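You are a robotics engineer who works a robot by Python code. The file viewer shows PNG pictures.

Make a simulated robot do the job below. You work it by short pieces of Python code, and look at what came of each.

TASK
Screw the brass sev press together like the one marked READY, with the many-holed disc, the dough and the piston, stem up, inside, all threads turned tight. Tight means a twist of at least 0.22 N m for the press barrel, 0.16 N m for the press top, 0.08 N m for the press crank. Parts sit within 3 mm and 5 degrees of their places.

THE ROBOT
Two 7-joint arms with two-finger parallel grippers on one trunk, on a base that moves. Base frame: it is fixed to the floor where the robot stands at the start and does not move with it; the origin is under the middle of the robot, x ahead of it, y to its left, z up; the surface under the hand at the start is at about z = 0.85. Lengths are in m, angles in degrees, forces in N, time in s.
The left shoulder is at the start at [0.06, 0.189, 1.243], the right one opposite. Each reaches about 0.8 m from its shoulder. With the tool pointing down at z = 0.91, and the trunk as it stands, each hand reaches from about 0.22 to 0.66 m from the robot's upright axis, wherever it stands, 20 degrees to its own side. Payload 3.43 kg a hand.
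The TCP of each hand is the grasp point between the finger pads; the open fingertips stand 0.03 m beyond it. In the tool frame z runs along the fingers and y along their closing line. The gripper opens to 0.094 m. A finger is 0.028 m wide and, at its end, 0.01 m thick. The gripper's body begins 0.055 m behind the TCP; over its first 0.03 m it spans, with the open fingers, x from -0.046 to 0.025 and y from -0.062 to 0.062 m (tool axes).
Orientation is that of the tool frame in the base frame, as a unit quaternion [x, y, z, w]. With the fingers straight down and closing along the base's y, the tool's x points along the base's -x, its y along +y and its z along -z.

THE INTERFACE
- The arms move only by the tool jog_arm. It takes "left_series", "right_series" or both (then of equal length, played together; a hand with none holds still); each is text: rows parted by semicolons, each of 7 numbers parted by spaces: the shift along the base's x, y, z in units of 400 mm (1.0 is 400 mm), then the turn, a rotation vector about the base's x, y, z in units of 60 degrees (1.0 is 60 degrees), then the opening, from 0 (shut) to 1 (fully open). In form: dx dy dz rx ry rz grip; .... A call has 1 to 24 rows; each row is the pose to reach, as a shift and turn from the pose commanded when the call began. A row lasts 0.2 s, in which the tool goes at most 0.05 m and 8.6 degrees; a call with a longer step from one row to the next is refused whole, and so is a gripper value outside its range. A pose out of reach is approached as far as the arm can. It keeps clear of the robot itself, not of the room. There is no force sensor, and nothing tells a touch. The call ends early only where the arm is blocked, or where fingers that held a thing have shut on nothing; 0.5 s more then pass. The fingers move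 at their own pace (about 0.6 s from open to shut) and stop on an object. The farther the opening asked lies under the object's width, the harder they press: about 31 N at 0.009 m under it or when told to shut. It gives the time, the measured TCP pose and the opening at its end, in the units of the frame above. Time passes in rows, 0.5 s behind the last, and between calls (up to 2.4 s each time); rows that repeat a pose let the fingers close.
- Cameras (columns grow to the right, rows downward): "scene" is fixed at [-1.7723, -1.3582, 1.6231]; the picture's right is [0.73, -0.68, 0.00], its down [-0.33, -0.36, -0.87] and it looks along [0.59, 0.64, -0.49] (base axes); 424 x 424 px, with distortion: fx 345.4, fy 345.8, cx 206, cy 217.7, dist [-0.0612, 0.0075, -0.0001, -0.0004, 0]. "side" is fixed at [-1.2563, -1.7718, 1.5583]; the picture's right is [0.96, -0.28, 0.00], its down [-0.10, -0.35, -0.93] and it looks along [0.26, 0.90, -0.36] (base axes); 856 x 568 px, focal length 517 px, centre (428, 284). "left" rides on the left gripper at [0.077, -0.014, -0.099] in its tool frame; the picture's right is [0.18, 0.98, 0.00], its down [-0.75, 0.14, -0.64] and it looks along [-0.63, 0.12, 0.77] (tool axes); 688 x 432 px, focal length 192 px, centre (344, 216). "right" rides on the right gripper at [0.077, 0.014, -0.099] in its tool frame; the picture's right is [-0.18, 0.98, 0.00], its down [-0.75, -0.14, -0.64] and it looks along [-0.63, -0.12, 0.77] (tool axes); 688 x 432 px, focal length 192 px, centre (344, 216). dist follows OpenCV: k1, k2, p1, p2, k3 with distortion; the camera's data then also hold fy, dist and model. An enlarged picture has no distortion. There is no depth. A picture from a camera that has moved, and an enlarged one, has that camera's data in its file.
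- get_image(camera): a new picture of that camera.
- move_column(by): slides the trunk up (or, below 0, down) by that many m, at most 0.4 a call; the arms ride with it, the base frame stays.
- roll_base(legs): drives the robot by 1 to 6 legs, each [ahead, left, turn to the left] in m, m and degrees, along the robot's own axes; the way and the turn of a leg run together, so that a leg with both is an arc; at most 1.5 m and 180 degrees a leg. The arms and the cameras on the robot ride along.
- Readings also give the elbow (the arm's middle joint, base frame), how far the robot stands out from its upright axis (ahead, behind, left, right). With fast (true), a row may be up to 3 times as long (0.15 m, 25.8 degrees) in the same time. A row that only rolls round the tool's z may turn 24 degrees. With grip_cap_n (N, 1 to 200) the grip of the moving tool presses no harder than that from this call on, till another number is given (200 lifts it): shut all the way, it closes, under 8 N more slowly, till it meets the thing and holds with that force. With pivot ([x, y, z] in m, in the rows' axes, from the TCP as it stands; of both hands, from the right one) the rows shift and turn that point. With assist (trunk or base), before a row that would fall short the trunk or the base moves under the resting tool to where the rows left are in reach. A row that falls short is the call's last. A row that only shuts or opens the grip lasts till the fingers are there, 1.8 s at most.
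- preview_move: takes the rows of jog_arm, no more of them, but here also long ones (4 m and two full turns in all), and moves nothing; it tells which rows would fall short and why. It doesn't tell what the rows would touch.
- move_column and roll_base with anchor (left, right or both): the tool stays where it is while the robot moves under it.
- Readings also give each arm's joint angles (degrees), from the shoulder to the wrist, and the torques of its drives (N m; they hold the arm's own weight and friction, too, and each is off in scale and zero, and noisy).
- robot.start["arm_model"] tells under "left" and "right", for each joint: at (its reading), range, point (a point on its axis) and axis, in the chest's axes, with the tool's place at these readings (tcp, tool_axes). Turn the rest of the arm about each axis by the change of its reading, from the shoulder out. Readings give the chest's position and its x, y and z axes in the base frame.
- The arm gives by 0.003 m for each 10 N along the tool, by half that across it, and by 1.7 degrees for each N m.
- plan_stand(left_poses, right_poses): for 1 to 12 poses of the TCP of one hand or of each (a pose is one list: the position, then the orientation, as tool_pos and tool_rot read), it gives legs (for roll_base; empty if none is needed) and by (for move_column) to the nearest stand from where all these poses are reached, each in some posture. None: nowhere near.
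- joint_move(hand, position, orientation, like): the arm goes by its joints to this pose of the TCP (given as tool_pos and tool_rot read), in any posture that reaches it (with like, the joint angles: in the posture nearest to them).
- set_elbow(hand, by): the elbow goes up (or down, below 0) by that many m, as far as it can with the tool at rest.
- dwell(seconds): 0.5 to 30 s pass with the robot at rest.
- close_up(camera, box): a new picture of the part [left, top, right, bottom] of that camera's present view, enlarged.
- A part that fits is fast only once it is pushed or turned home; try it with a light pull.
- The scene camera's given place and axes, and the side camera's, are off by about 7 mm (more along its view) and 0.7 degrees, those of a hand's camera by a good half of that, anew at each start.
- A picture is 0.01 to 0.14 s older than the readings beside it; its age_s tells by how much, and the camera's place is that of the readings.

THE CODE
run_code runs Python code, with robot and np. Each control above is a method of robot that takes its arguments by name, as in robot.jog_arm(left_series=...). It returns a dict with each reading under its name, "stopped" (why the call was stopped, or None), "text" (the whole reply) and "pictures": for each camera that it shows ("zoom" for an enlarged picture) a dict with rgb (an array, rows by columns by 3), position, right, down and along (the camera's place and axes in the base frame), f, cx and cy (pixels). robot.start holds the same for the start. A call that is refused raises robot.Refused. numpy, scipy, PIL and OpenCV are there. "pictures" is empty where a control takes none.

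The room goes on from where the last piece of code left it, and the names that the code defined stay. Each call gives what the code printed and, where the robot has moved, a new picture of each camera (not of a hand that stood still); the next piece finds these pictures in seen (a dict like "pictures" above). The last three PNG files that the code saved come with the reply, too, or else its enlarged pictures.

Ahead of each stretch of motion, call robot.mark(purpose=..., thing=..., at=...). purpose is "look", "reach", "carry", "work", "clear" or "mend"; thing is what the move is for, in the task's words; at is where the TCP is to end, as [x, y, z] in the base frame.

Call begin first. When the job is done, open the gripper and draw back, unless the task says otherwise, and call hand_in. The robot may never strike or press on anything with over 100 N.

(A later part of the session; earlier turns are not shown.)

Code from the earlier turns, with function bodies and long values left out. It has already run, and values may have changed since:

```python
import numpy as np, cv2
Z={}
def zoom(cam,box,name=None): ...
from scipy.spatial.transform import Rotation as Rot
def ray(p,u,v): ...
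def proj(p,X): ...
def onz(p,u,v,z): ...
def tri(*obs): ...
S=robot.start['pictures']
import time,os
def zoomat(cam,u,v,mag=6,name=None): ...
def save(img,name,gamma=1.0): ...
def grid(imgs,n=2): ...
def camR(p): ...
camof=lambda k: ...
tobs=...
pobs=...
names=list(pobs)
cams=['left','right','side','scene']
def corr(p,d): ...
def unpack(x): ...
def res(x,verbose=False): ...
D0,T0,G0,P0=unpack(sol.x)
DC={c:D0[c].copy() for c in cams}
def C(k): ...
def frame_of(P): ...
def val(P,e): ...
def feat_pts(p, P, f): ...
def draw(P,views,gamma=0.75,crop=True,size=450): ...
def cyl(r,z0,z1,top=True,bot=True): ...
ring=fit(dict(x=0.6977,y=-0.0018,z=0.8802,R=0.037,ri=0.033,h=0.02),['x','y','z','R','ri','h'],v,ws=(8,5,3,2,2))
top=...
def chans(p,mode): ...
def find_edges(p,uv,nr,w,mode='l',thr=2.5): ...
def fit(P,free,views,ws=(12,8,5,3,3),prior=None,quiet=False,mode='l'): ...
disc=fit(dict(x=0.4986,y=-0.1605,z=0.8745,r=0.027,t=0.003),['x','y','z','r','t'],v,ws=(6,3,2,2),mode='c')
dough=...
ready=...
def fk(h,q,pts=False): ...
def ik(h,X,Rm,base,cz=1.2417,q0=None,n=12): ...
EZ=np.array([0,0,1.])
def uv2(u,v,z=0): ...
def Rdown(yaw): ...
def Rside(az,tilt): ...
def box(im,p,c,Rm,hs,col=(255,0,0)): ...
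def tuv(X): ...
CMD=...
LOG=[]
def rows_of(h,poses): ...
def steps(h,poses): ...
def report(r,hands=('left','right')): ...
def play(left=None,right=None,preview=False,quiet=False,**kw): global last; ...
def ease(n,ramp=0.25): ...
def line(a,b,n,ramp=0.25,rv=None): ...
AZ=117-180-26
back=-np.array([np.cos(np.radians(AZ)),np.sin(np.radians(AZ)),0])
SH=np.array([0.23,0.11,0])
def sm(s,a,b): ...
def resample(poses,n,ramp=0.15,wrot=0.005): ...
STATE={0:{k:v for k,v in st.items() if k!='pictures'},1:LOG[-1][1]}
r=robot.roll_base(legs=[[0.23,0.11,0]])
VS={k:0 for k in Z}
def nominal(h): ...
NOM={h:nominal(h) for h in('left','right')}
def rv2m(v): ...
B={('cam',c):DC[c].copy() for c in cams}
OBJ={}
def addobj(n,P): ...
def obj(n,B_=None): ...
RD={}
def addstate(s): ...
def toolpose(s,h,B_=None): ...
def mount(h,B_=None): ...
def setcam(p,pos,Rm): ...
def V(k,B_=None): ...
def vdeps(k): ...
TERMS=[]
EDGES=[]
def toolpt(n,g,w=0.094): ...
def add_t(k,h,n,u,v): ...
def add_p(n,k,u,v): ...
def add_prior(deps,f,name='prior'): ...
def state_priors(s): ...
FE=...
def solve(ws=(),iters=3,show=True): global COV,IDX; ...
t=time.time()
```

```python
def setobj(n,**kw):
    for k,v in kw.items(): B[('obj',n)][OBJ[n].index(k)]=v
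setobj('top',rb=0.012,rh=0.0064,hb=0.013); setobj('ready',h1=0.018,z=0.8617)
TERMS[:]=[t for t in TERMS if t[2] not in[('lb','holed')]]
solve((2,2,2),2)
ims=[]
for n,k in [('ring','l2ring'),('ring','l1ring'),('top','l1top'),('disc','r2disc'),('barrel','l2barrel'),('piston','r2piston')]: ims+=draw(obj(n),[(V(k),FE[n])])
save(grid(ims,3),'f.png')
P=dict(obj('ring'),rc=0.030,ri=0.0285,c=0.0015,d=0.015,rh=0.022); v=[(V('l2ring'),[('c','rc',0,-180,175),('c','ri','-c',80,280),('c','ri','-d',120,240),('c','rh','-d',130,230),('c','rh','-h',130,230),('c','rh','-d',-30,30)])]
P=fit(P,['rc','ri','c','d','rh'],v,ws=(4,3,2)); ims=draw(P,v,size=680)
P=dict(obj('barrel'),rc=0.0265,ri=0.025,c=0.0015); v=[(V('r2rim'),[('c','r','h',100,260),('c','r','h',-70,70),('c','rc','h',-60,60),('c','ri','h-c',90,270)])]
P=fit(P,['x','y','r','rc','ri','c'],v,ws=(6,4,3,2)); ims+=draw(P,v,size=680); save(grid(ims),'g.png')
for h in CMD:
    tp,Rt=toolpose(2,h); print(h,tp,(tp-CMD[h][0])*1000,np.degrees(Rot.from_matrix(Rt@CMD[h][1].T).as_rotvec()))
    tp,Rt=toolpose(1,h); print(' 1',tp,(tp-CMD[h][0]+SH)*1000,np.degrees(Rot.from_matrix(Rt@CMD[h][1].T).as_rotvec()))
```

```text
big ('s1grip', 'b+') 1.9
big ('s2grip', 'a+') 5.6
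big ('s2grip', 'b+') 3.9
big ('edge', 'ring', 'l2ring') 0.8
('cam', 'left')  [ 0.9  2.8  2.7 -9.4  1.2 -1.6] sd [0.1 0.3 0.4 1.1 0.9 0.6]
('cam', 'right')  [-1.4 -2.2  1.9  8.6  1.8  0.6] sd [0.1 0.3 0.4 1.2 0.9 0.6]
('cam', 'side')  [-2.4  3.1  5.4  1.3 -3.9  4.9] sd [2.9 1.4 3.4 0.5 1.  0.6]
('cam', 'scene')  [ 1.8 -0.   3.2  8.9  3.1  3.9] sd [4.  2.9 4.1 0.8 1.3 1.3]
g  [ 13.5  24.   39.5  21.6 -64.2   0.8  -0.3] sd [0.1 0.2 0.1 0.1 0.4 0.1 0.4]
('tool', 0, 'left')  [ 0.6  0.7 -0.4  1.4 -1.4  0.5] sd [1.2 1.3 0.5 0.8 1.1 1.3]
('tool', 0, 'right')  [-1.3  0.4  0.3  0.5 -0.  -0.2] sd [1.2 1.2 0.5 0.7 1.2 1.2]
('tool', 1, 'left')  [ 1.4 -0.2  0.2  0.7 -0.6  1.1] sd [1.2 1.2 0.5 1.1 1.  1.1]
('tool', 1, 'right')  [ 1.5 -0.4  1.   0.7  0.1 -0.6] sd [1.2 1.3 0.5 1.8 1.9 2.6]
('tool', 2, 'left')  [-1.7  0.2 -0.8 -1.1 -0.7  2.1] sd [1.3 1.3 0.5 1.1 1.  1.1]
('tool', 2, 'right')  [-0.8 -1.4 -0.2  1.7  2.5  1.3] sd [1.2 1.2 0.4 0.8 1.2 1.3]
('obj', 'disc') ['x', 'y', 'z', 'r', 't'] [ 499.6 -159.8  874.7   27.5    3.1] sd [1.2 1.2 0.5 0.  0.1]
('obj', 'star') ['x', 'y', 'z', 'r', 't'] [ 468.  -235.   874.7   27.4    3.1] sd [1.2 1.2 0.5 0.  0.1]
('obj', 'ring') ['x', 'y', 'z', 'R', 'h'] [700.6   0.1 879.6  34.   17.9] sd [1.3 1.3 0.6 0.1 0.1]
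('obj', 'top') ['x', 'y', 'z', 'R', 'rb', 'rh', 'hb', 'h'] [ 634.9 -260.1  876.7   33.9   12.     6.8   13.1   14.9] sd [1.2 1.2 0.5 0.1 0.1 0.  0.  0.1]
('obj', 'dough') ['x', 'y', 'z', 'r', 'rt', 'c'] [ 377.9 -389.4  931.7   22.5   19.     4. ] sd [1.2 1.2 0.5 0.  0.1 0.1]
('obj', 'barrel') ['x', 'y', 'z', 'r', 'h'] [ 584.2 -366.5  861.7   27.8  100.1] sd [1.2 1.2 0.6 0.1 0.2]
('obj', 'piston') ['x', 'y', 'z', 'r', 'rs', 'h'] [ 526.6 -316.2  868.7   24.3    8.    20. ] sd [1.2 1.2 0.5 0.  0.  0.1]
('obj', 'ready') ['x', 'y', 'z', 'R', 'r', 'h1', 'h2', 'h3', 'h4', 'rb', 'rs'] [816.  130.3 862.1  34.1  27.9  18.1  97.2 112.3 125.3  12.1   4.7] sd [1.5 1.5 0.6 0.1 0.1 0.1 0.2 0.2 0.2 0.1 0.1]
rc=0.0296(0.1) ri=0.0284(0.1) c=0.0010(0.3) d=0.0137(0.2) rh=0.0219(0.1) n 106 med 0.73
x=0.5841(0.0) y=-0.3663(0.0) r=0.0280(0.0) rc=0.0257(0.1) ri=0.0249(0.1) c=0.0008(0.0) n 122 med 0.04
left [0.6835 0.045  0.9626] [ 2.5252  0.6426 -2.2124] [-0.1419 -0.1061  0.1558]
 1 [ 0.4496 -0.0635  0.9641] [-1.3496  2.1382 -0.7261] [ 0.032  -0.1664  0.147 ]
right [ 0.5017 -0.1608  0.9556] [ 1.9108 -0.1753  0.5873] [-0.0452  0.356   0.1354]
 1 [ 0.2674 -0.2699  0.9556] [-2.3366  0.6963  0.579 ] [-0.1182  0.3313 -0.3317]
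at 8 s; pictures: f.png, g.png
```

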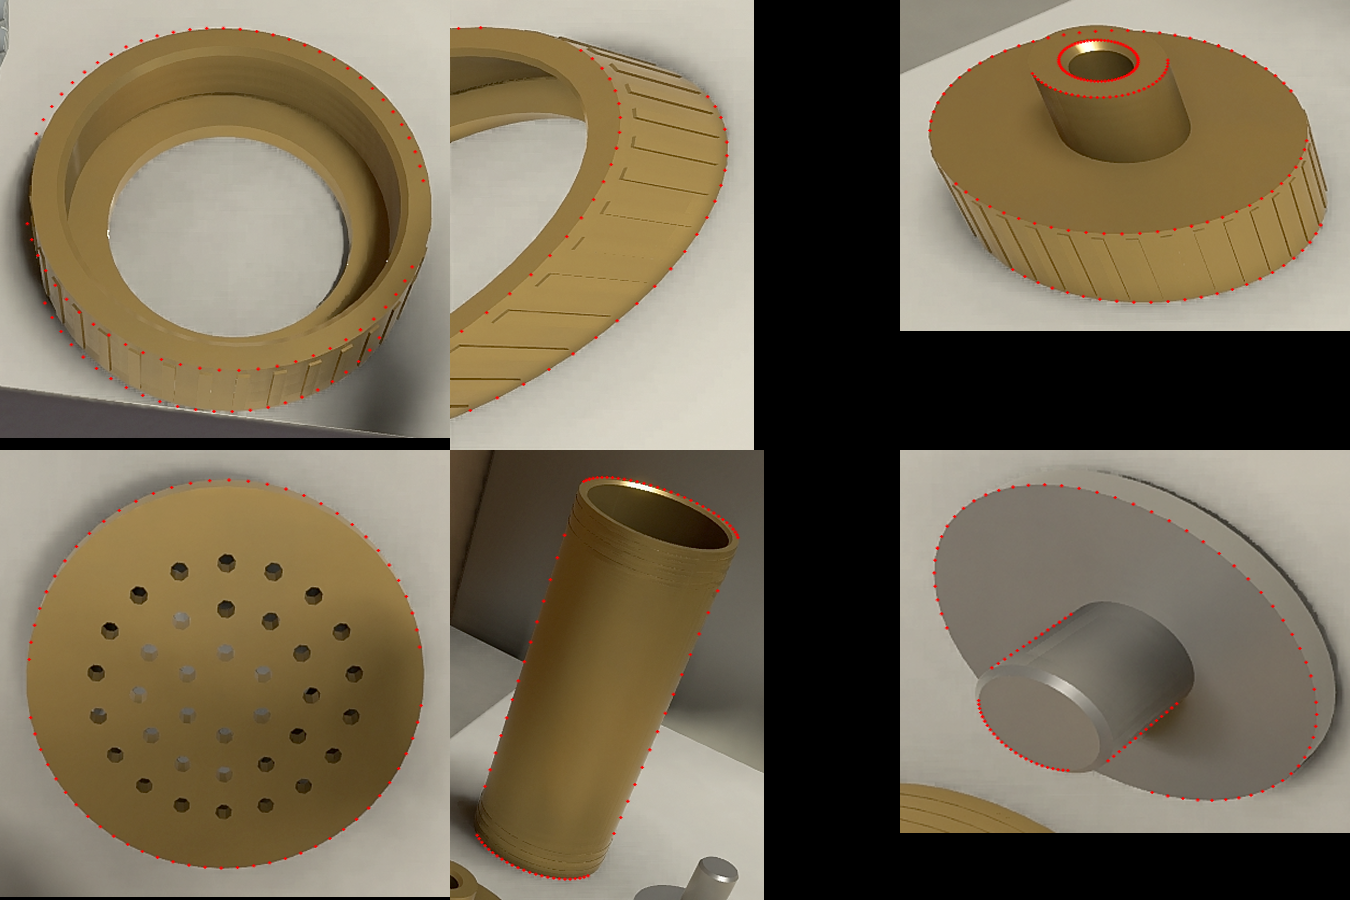

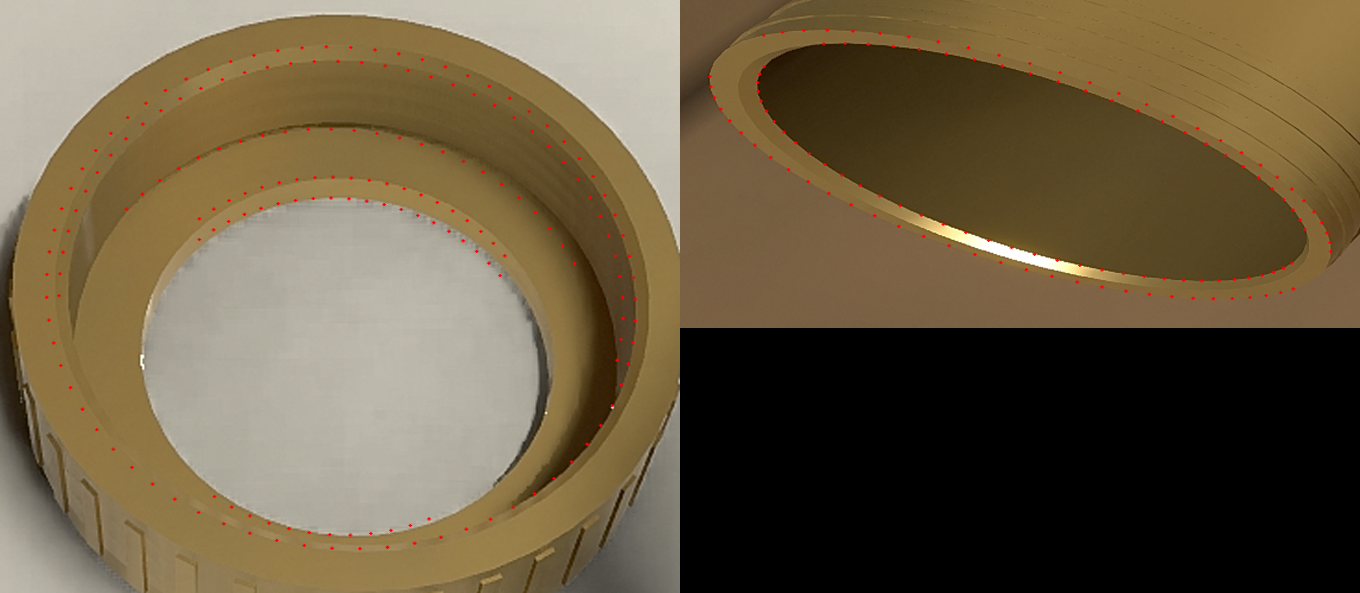

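```python
FE['ring']=[('c','R',0,80,280,'c'),('c','R','-h',-50,50,'c'),('c','R',0,-70,70,'l')]
P=fit(obj('ring'),['x','y','z'],[(V('l2ring'),FE['ring'][:2])],ws=(14,14,10,6,3,2))
uv=proj(V('l2ring'),[P['x'],P['y'],P['z']])[0]
TERMS.append((vdeps('l2ring')+[('obj','ring')],lambda B_:(proj(V('l2ring',B_),B_[('obj','ring')][:3])[0]-uv)/0.1,'prior'))
solve((6,6,4,3),3,show=False); TERMS.pop(); setobj('top',rb=0.012,rh=0.0068,hb=0.013); solve((3,2,2,2),2)
ims=[]
for n,k in [('ring','l2ring'),('ring','l1ring'),('top','l2top'),('disc','l2discs'),('barrel','l2barrel'),('ring','rc')]: ims+=draw(obj(n),[(V(k),FE[n])])
save(grid(ims,3),'f.png')
P=dict(obj('ring'),rc=0.030,ri=0.0285,c=0.0015,d=0.015,rh=0.022); v=[(V('l2ring'),[('c','rc',0,-180,175),('c','ri','-c',80,280),('c','ri','-d',120,240),('c','rh','-d',130,230),('c','rh','-h',130,230),('c','rh','-d',-30,30)])]
P=fit(P,['rc','ri','c','d','rh'],v,ws=(4,3,2))
for h in CMD:
    tp,Rt=toolpose(2,h); print(h,tp,(tp-CMD[h][0])*1000,np.degrees(Rot.from_matrix(Rt@CMD[h][1].T).as_rotvec()))
    tp,Rt=toolpose(1,h); print(' 1',tp,(tp-CMD[h][0]+SH)*1000,np.degrees(Rot.from_matrix(Rt@CMD[h][1].T).as_rotvec()))
```

```text
x=0.6995(0.0) y=-0.0003(0.1) z=0.8792(0.2) n 63 med 0.02
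big ('s1grip', 'b+') 2.0
big ('s2grip', 'a+') 6.7
big ('s2grip', 'b+') 5.1
big ('s2grip', 'a-') 1.8
('cam', 'left')  [ 0.9  2.8  2.8 -9.2  1.3 -1.6] sd [0.1 0.3 0.4 1.1 0.9 0.6]
('cam', 'right')  [-1.4 -2.2  2.   8.7  1.9  0.6] sd [0.1 0.3 0.4 1.2 0.9 0.6]
('cam', 'side')  [-1.3  3.5  5.5  1.3 -4.4  4.6] sd [2.9 1.4 3.4 0.5 1.  0.6]
('cam', 'scene')  [5.9 2.6 4.9 9.6 2.1 2.3] sd [4.  2.9 4.1 0.8 1.3 1.3]
g  [ 13.5  24.   39.4  21.6 -64.2   0.8  -0.3] sd [0.1 0.2 0.1 0.1 0.4 0.1 0.4]
('tool', 0, 'left')  [ 0.4  0.8 -0.5  1.  -1.6  0.3] sd [1.2 1.3 0.5 0.8 1.1 1.3]
('tool', 0, 'right')  [-1.4  0.4  0.3  0.5 -0.2  0.2] sd [1.2 1.2 0.5 0.7 1.2 1.2]
('tool', 1, 'left')  [ 1.2 -0.1  0.1  0.2 -0.7  1.2] sd [1.2 1.2 0.5 1.1 1.  1.1]
('tool', 1, 'right')  [ 1.4 -0.3  1.   0.6  0.1 -0.1] sd [1.2 1.3 0.5 1.8 1.9 2.6]
('tool', 2, 'left')  [-1.2  0.3 -0.6 -0.8  0.   0.5] sd [1.3 1.3 0.5 1.1 1.  1.1]
('tool', 2, 'right')  [-1.1 -1.3 -0.1  1.6  2.3  1.2] sd [1.2 1.2 0.4 0.8 1.2 1.3]
('obj', 'disc') ['x', 'y', 'z', 'r', 't'] [ 499.3 -159.8  874.8   27.4    3.1] sd [1.2 1.2 0.5 0.  0.1]
('obj', 'star') ['x', 'y', 'z', 'r', 't'] [ 467.7 -234.9  874.8   27.4    3.1] sd [1.2 1.2 0.5 0.1 0.1]
('obj', 'ring') ['x', 'y', 'z', 'R', 'h'] [699.8   0.  879.9  33.9  17.9] sd [1.3 1.3 0.5 0.1 0.1]
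('obj', 'top') ['x', 'y', 'z', 'R', 'rb', 'rh', 'hb', 'h'] [ 634.7 -260.1  876.8   33.9   12.     6.8   13.1   14.9] sd [1.2 1.2 0.5 0.1 0.1 0.  0.  0.1]
('obj', 'dough') ['x', 'y', 'z', 'r', 'rt', 'c'] [ 377.7 -389.4  931.8   22.5   19.     4. ] sd [1.2 1.2 0.5 0.  0.1 0.1]
('obj', 'barrel') ['x', 'y', 'z', 'r', 'h'] [ 583.9 -366.3  861.8   27.8  100.1] sd [1.2 1.2 0.6 0.1 0.2]
('obj', 'piston') ['x', 'y', 'z', 'r', 'rs', 'h'] [ 526.4 -316.1  868.8   24.3    8.    20. ] sd [1.2 1.2 0.5 0.  0.  0.1]
('obj', 'ready') ['x', 'y', 'z', 'R', 'r', 'h1', 'h2', 'h3', 'h4', 'rb', 'rs'] [816.7 131.6 861.7  34.2  28.   19.1  97.3 112.4 125.4  12.1   4.7] sd [1.5 1.5 0.6 0.1 0.1 0.1 0.2 0.2 0.2 0.1 0.1]
rc=0.0299(0.0) ri=0.0287(0.1) c=0.0012(0.1) d=0.0139(0.1) rh=0.0219(0.0) n 177 med 0.24
left [0.684  0.0451 0.9628] [ 2.9828  0.6874 -2.0507] [-0.1229 -0.0665  0.0619]
 1 [ 0.4494 -0.0634  0.964 ] [-1.535   2.1623 -0.8553] [-0.0003 -0.1718  0.149 ]
right [ 0.5014 -0.1607  0.9557] [ 1.663  -0.0978  0.6682] [-0.0534  0.3435  0.1297]
 1 [ 0.2673 -0.2698  0.9556] [-2.473   0.7395  0.5714] [-0.1237  0.3335 -0.2997]
at 8 s; pictures: f.png
```

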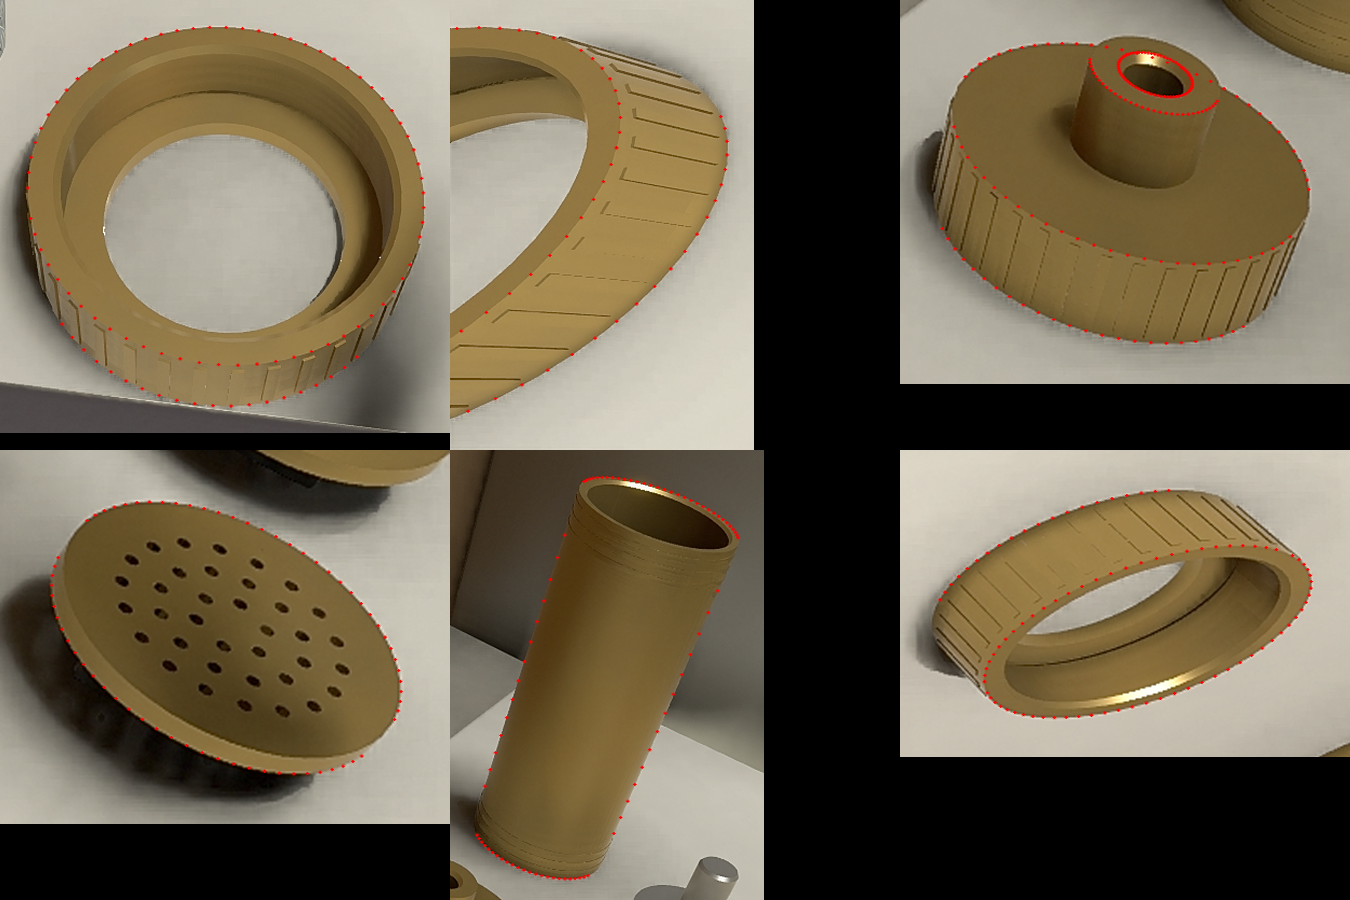

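```python
ZM=0.8618
for h in CMD: CMD[h][0]=toolpose(2,h)[0].copy()
CMD['right'][1]=rv2m(np.radians([-0.05,0.25,0.05]))@CMD['right'][1]
CMD['left'][1]=rv2m(np.radians([-0.05,-0.05,0.05]))@CMD['left'][1]
from scipy.interpolate import PchipInterpolator
def blend(W,rad=0.03,m=400,wrot=0.003):
    # smooth path through waypoints W=[pose,...], corners rounded
    segs=[]
    for a,b in zip(W,W[1:]):
        rv=b[3] if len(b)>3 else Rot.from_matrix(b[1]@a[1].T).as_rotvec()
        segs.append((a,b,np.asarray(rv,float),np.hypot(np.linalg.norm(b[0]-a[0]),wrot*np.degrees(np.linalg.norm(rv)))+1e-6))
    L=sum(s[3] for s in segs); out=[]
    rads=[0]+[min(rad,segs[i][3]/2,segs[i+1][3]/2) for i in range(len(segs)-1)]+[0]
    ramp=lambda x,r: max(x,0) if (r==0 or abs(x)>=r) else (x+r)**2/(4*r)
    for t in np.linspace(0,L,m):
        p,Rm,w=W[0][0].copy(),W[0][1],W[0][2]; c=0
        for i,(a,b,rv,l) in enumerate(segs):
            s=(ramp(t-c,rads[i])-ramp(t-c-l,rads[i+1]))/l; c+=l
            p=p+(b[0]-a[0])*s; Rm=rv2m(rv*s)@Rm; w+=(b[2]-a[2])*s
        out.append([p,Rm,w])
    return out
def xyz(n): return B[('obj',n)][:3].copy()
AX=xyz('ring')*[1,1,0]
Rh=Rside(AZ,22); hold=AX+(ZM+0.022)*EZ-0.021*Rh[:,2]
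Lp=resample(blend([CMD['left'],[hold+0.03*EZ+0.004*back,Rh,0.084],[hold,Rh,0.084]]),9,0.35)
gd=xyz('disc')+(0.030-0.0035)*EZ
Rp=line(CMD['right'],[gd,Rdown(15),0.07],9,0.35)
r=play(Lp,Rp,preview=True)
if 'every row' in r['text']:
    robot.mark(purpose='reach',thing='many-holed disc (right hand) and bottom ring of the press (left hand)',at=gd.round(4).tolist())
    play(Lp,Rp)
```

```text
{'left': (np.float64(0.0123), np.float64(0.5)), 'right': (np.float64(0.0084), np.float64(0.0))}
every row is in reach
t 10.4 stopped: None chest z 1.2343
  left [0.6999 0.0181 0.8926] err mm [ 0.4 -1.4  0.9] deg [ 0.08 -0.13 -0.03] w 0.0849 
    q [-12.3, 75.0, 22.3, 67.7, -83.0, -65.3, -164.1] tq [0.72, -11.82, -10.2, -1.41, 0.5, -1.42, -0.14]
  right [ 0.4992 -0.1584  0.9019] err mm [-0.1  1.4  0.6] deg [-0.01  0.11  0.06] w 0.071 
    q [20.8, 15.3, 65.6, 103.1, 0.3, -3.9, -36.3] tq [0.28, -8.56, -6.47, -0.97, 0.0, -0.07, 0.03]
at 10 s; pictures: scene, right, left, side
```

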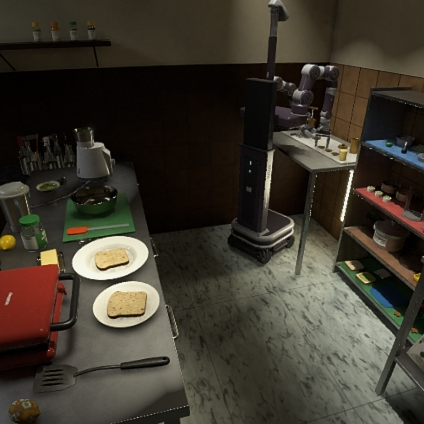

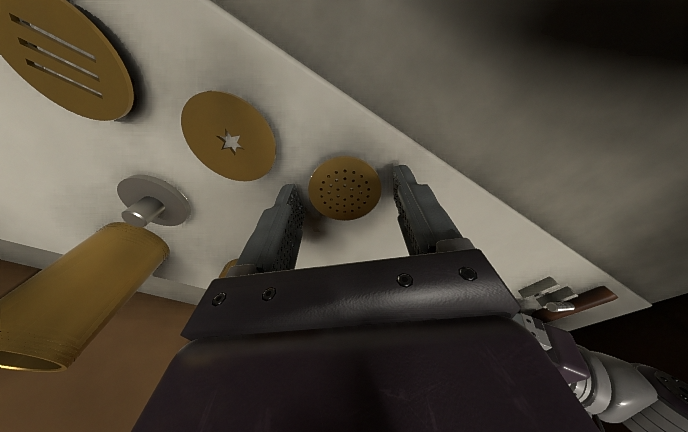

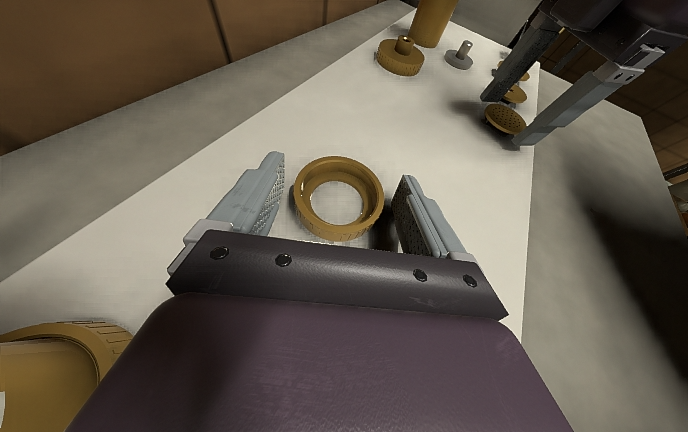

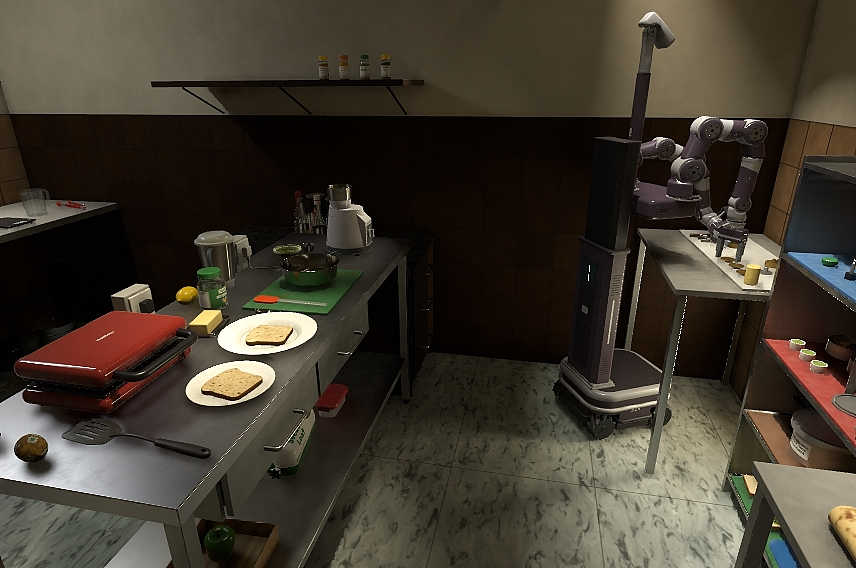

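```python
SZ={'left':(688,432),'right':(688,432),'side':(856,568),'scene':(424,424)}
def camnow(c,p,pose=None):
    if c in('side','scene'): return corr(p,B[('cam',c)])
    tp,Rt=(pose or CMD[c])[:2]; t,Rm=mount(c); return setcam(p,tp+Rt@t,Rt@Rm)
def look(c,X,r,z0=0,z1=0,pose=None,maxmag=6,pad=1.12):
    a=np.linspace(0,2*np.pi,24); pts=np.vstack([np.array(X)+np.stack([r*np.cos(a),r*np.sin(a),0*a+z],1) for z in(z0,z1)])
    W,H=SZ[c]; U=np.clip(proj(camnow(c,S[c],pose),pts),0,[W,H]); lo,hi=U.min(0),U.max(0)
    mag=max(1.01,min(maxmag if c in CMD else 10,W/((hi-lo)[0]*pad+1),H/((hi-lo)[1]*pad+1)))
    return camnow(c,zoomat(c,*((lo+hi)/2),mag),pose)
def intool(h,P): return CMD[h][1].T@(np.array([P['x'],P['y'],P['z']])-CMD[h][0])*1000
def pos(P): return np.array([P['x'],P['y'],P['z']])
WS=(16,12,8,5,3,2)
pd=look('right',xyz('disc'),0.04); pr=look('left',xyz('ring'),0.036,-0.018,0); pl=look('left',xyz('disc'),0.045,-0.01,0.01); ps=look('side',xyz('disc'),0.05,-0.01,0.01)
Pd=fit(obj('disc'),['x','y','z'],[(pd,FE['disc'])],ws=WS); print(intool('right',Pd),(pos(Pd)-xyz('disc'))*1000)
Pr=fit(obj('ring'),['x','y','z'],[(pr,FE['ring'][:2])],ws=WS); print(intool('left',Pr),(pos(Pr)-xyz('ring'))*1000)
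save(grid(draw(Pd,[(pd,FE['disc'])],crop=False,size=688)+draw(Pr,[(pr,FE['ring'])],crop=False,size=688)+draw(obj('disc'),[(pl,FE['disc']),(ps,FE['disc'])],crop=False,size=688)),'f.png')
```

```text
x=0.4993(0.1) y=-0.1603(0.0) z=0.8747(0.1) n 69 med 0.24
[ 0.2057 -0.4809 26.5902] [-0.0742 -0.5178 -0.0902]
x=0.7004(0.0) y=0.0005(0.1) z=0.8795(0.1) n 63 med 0.03
[-4.1589 -0.5808 22.1035] [ 0.5714  0.5448 -0.363 ]
at 10 s; pictures: f.png
```

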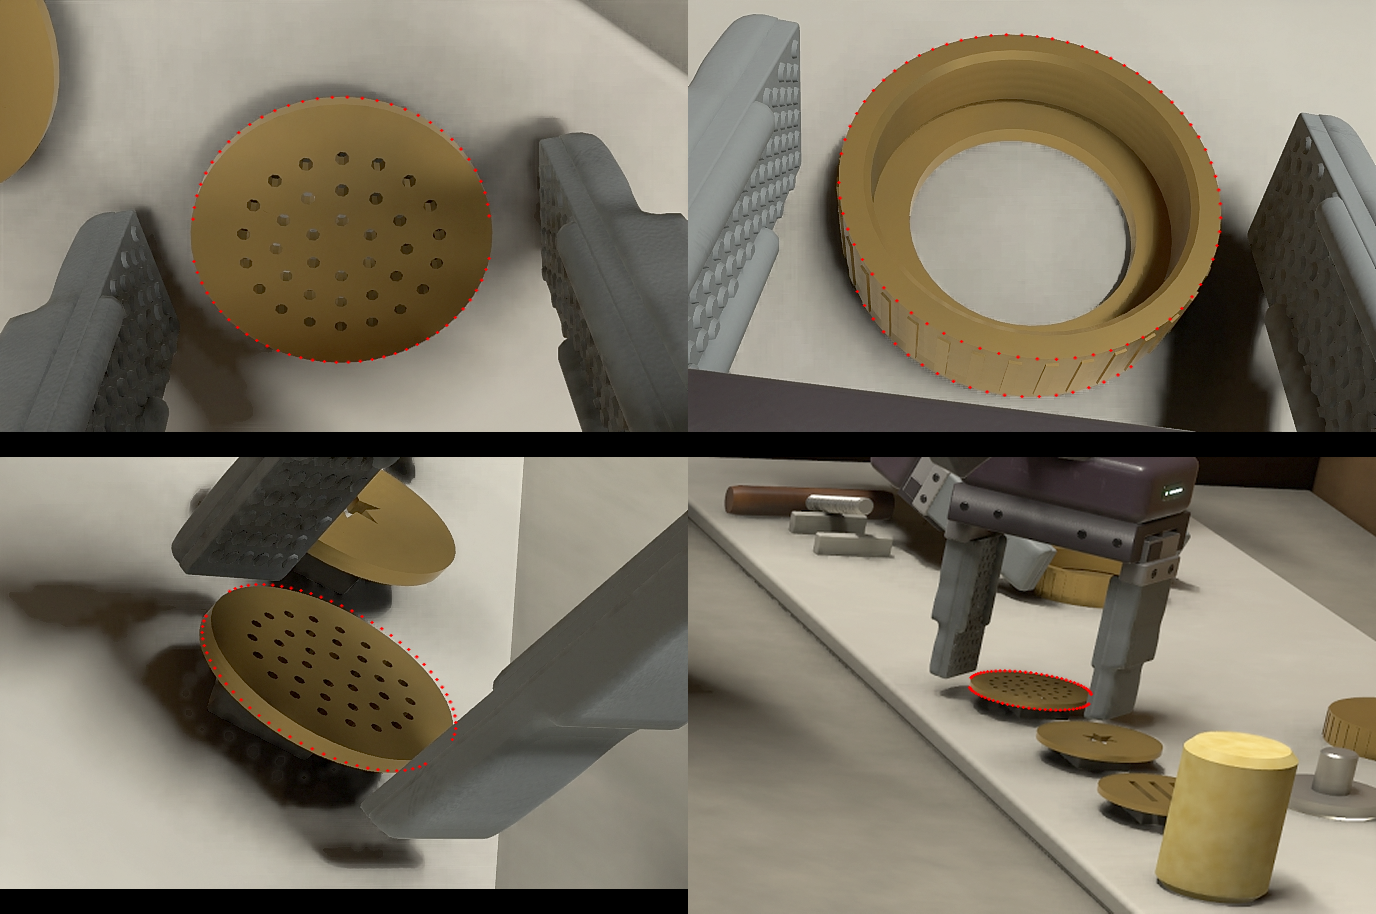

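```python
def at(h,d=(0,0,0),w=None,R=None): return [CMD[h][0]+np.array(d,float),CMD[h][1] if R is None else R,CMD[h][2] if w is None else w]
dl=[0.0006,0.0003,-0.0003]; dr=[0,-0.0005,-0.0007]
play([at('left',dl,0.076),at('left',dl,0.068),at('left',dl,0.056),at('left',dl,0.056)],[at('right',dr,0.064),at('right',dr,0.056),at('right',dr,0.049),at('right',dr,0.049)])
pd=look('right',xyz('disc'),0.04); pr=look('left',xyz('ring'),0.036,-0.018,0)
FD=[('c','r',0,125,235,'c'),('c','r','-t',-60,60,'c')]
Pd=fit(Pd,['x','y','z'],[(pd,FD)],ws=WS); print(intool('right',Pd),(pos(Pd)-xyz('disc'))*1000)
FR=[('c','R',0,115,245,'c'),('c','R','-h',-45,45,'c'),('c',0.0219,'-h',125,235,'c')]
Pr=fit(Pr,['x','y','z'],[(pr,FR)],ws=WS[2:]); print(intool('left',Pr),(pos(Pr)-xyz('ring'))*1000)
save(grid(draw(Pd,[(pd,FD)],crop=False,size=688)+draw(Pr,[(pr,FR)],crop=False,size=688)),'f.png')
```

```text
t 12.1 stopped: None chest z 1.2388
  left [0.6996 0.0202 0.893 ] err mm [-0.5  0.4  1.6] deg [0.08 0.1  0.01] w 0.0674 
    q [-12.1, 75.8, 22.0, 67.0, -83.3, -65.3, -163.7] tq [1.44, -11.8, -10.64, -2.16, 0.56, -1.39, -0.11]
  right [ 0.4984 -0.1598  0.8998] err mm [-0.9  0.5 -0.8] deg [-0.23 -0.03  0.06] w 0.0537 
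    q [20.9, 16.8, 65.0, 103.2, 1.6, -5.2, -37.8] tq [0.17, -7.69, -6.77, -1.27, 0.15, 0.05, -0.06]
x=0.4998(0.1) y=-0.1602(0.1) z=0.8749(0.2) n 49 med 0.2
[-0.466  -0.0258 25.7275] [ 0.4568 -0.4043  0.0725]
x=0.7005(0.1) y=-0.0002(0.1) z=0.8796(0.1) n 69 med 0.01
[-3.4543 -0.0929 22.9262] [ 0.7015 -0.1902 -0.3179]
at 12 s; pictures: scene, right, left, side, f.png
```

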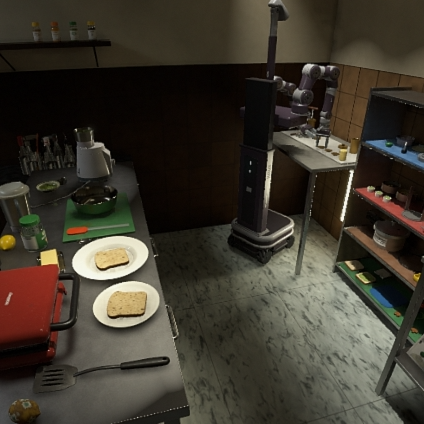

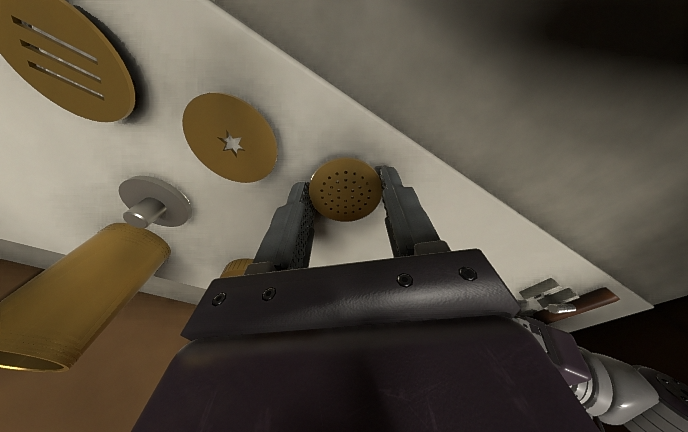

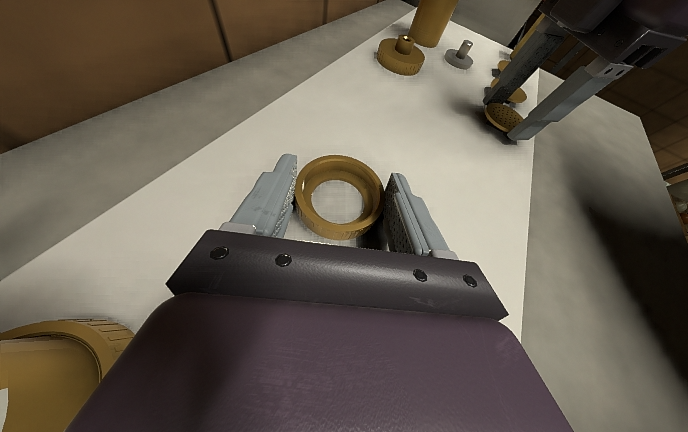

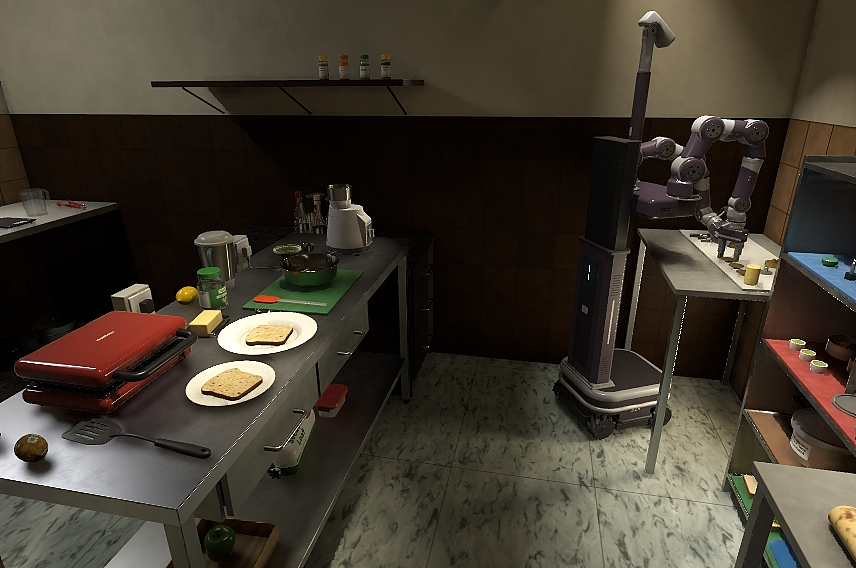

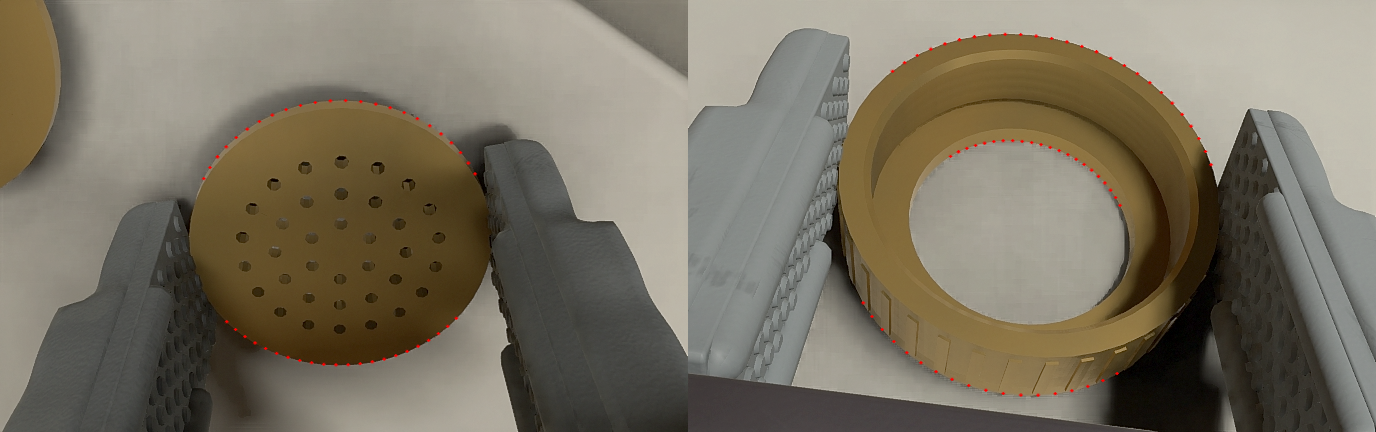

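```python
w=CMD['right'][2]; tgt=AX+0.920*EZ
Wp=[CMD['right'],at('right',[0,0,0.04]),[AX+[-0.004,-0.055,0.945],Rdown(1),w],[AX+0.938*EZ,Rdown(1),w],[tgt,Rdown(1),w]]
Rp=resample(blend(Wp),15,0.35)
r=play(None,Rp,preview=True)
if 'every row' in r['text']:
    robot.mark(purpose='carry',thing='many-holed disc',at=(AX+0.911*EZ).round(4).tolist())
    play(None,Rp)
    pd=look('right',xyz('ring'),0.04,-0.018,0.015); pr=look('left',xyz('ring'),0.036,-0.018,0.015); ps=look('side',xyz('ring'),0.05,-0.02,0.02); pc=look('scene',xyz('ring'),0.05,-0.02,0.02)
    save(grid([p['rgb'] for p in(pd,pr,ps,pc)]),'f.png',0.7)
```

```text
{'right': (np.float64(0.0294), np.float64(1.8))}
every row is in reach
t 15.6 stopped: None chest z 1.236
  left [0.6997 0.0205 0.893 ] err mm [-0.4  0.7  1.6] deg [0.08 0.1  0.01] w 0.0674 
    q [-12.2, 75.0, 22.3, 67.7, -83.1, -65.3, -164.0] tq [0.33, -11.53, -10.11, -1.79, 0.36, -1.77, -0.14]
  right [0.6993 0.0008 0.9204] err mm [-0.5  0.8  0.4] deg [-0.    0.23  0.26] w 0.0537 
    q [-11.3, 41.0, 36.1, 78.1, -0.1, 24.7, 10.1] tq [0.0, -14.02, -9.5, -3.72, 0.0, -0.06, -0.02]
at 16 s; pictures: scene, right, side, f.png
```

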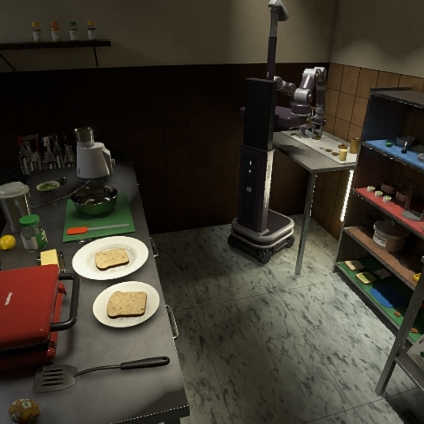

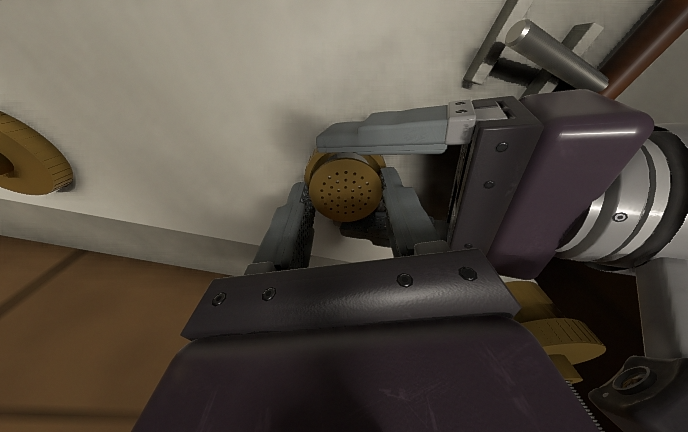

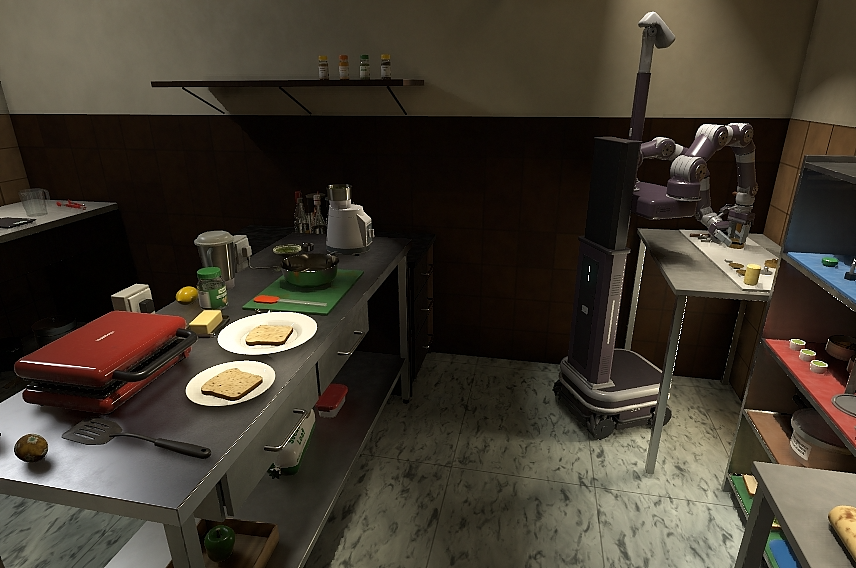

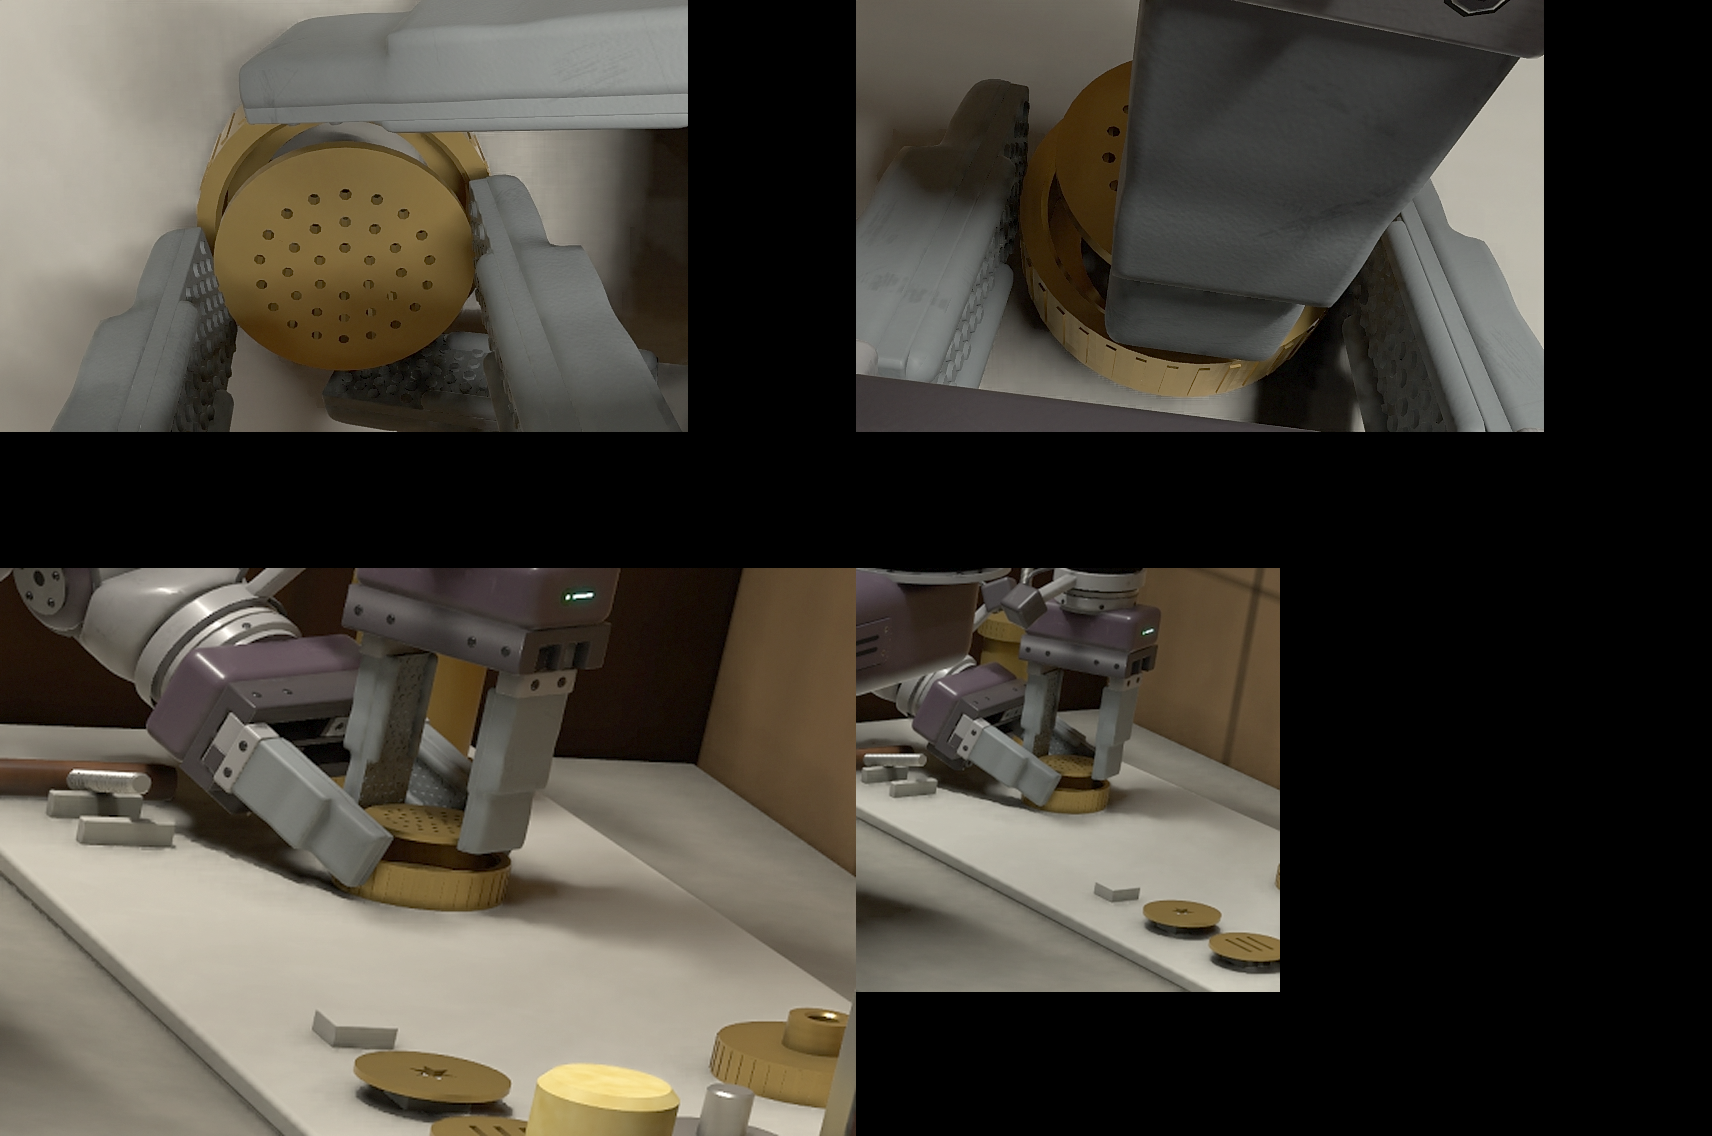

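```python
def keep(s,**zs):
    STATE[s]=LOG[-1][1]; addstate(s); state_priors(s)
    for k,(c,u,v,m) in zs.items(): zoomat(c,u,v,m,k); VS[k]=s
keep(3,r3crank=('right',575,60,3),r3top=('right',40,152,4.5))
Pd=dict(Pd); Pd.update(zip('xyz',CMD['right'][0]+CMD['right'][1]@[-0.0004,0,0.0257]))
Pd=fit(Pd,['x','y','z'],[(pd,[('c','r',0,110,250,'l'),('c','r','-t',-70,70,'l'),('c','r',0,-70,70,'l')])],ws=(4,3,2)); print(intool('right',Pd))
Pr=dict(obj('ring'),ri=0.0287,rc=0.03,rh=0.0219)
vr=[(pd,[('c','R',0,45,80,'l'),('c','R',0,-80,-45,'l'),('c','ri',-0.0012,15,70,'l'),('c','ri',-0.0012,-70,-20,'l')]),
    (pr,[('c','R','-h',-70,60,'c'),('c','R',0,-130,-30,'l'),('c','ri',-0.0012,-90,-30,'l')]),
    (ps,[('c','R','-h',-30,80,'c'),('c','R',0,-20,80,'l'),('s','R','-h',0,1,'c')])]
vd=[(pd,FD),(pr,[('c','r',0,-150,-50,'l')]),(ps,[('c','r','-t',-30,30,'l'),('c','r',0,160,230,'c')])]
ims=[]
for (p,f),(p2,f2) in zip(vr,vd):
    a=fit(Pr,['x','y'],[(p,f)],ws=(6,4,3,2)); b=fit(Pd,['x','y'],[(p2,f2)],ws=(8,5,3,2)); print('  disc-ring',(pos(b)-pos(a))*1000)
    ims+=draw(a,[(p,f)])+draw(b,[(p2,f2)])
save(grid(ims,2),'f.png'); save(Z['r3crank']['rgb'],'g.png',0.7)
```

```text
x=0.7002(0.1) y=0.0000(0.0) z=0.8946(0.2) n 84 med 0.19
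[-0.3536  0.0124 25.4234]
x=0.6995(0.1) y=0.0008(0.1) n 28 med 0.53
x=0.7002(0.1) y=0.0000(0.1) n 41 med 0.17
  disc-ring [ 0.6823 -0.7343 14.6831]
x=0.7005(0.0) y=-0.0001(0.1) n 54 med 0.25
x=0.7001(0.1) y=-0.0007(0.1) n 15 med 0.21
  disc-ring [-0.3399 -0.5984 14.6831]
x=0.6997(0.4) y=0.0001(0.2) n 54 med 0.23
x=0.6986(0.9) y=-0.0012(0.7) n 27 med 0.24
  disc-ring [-1.0862 -1.2409 14.6831]
at 16 s; pictures: f.png, g.png
```

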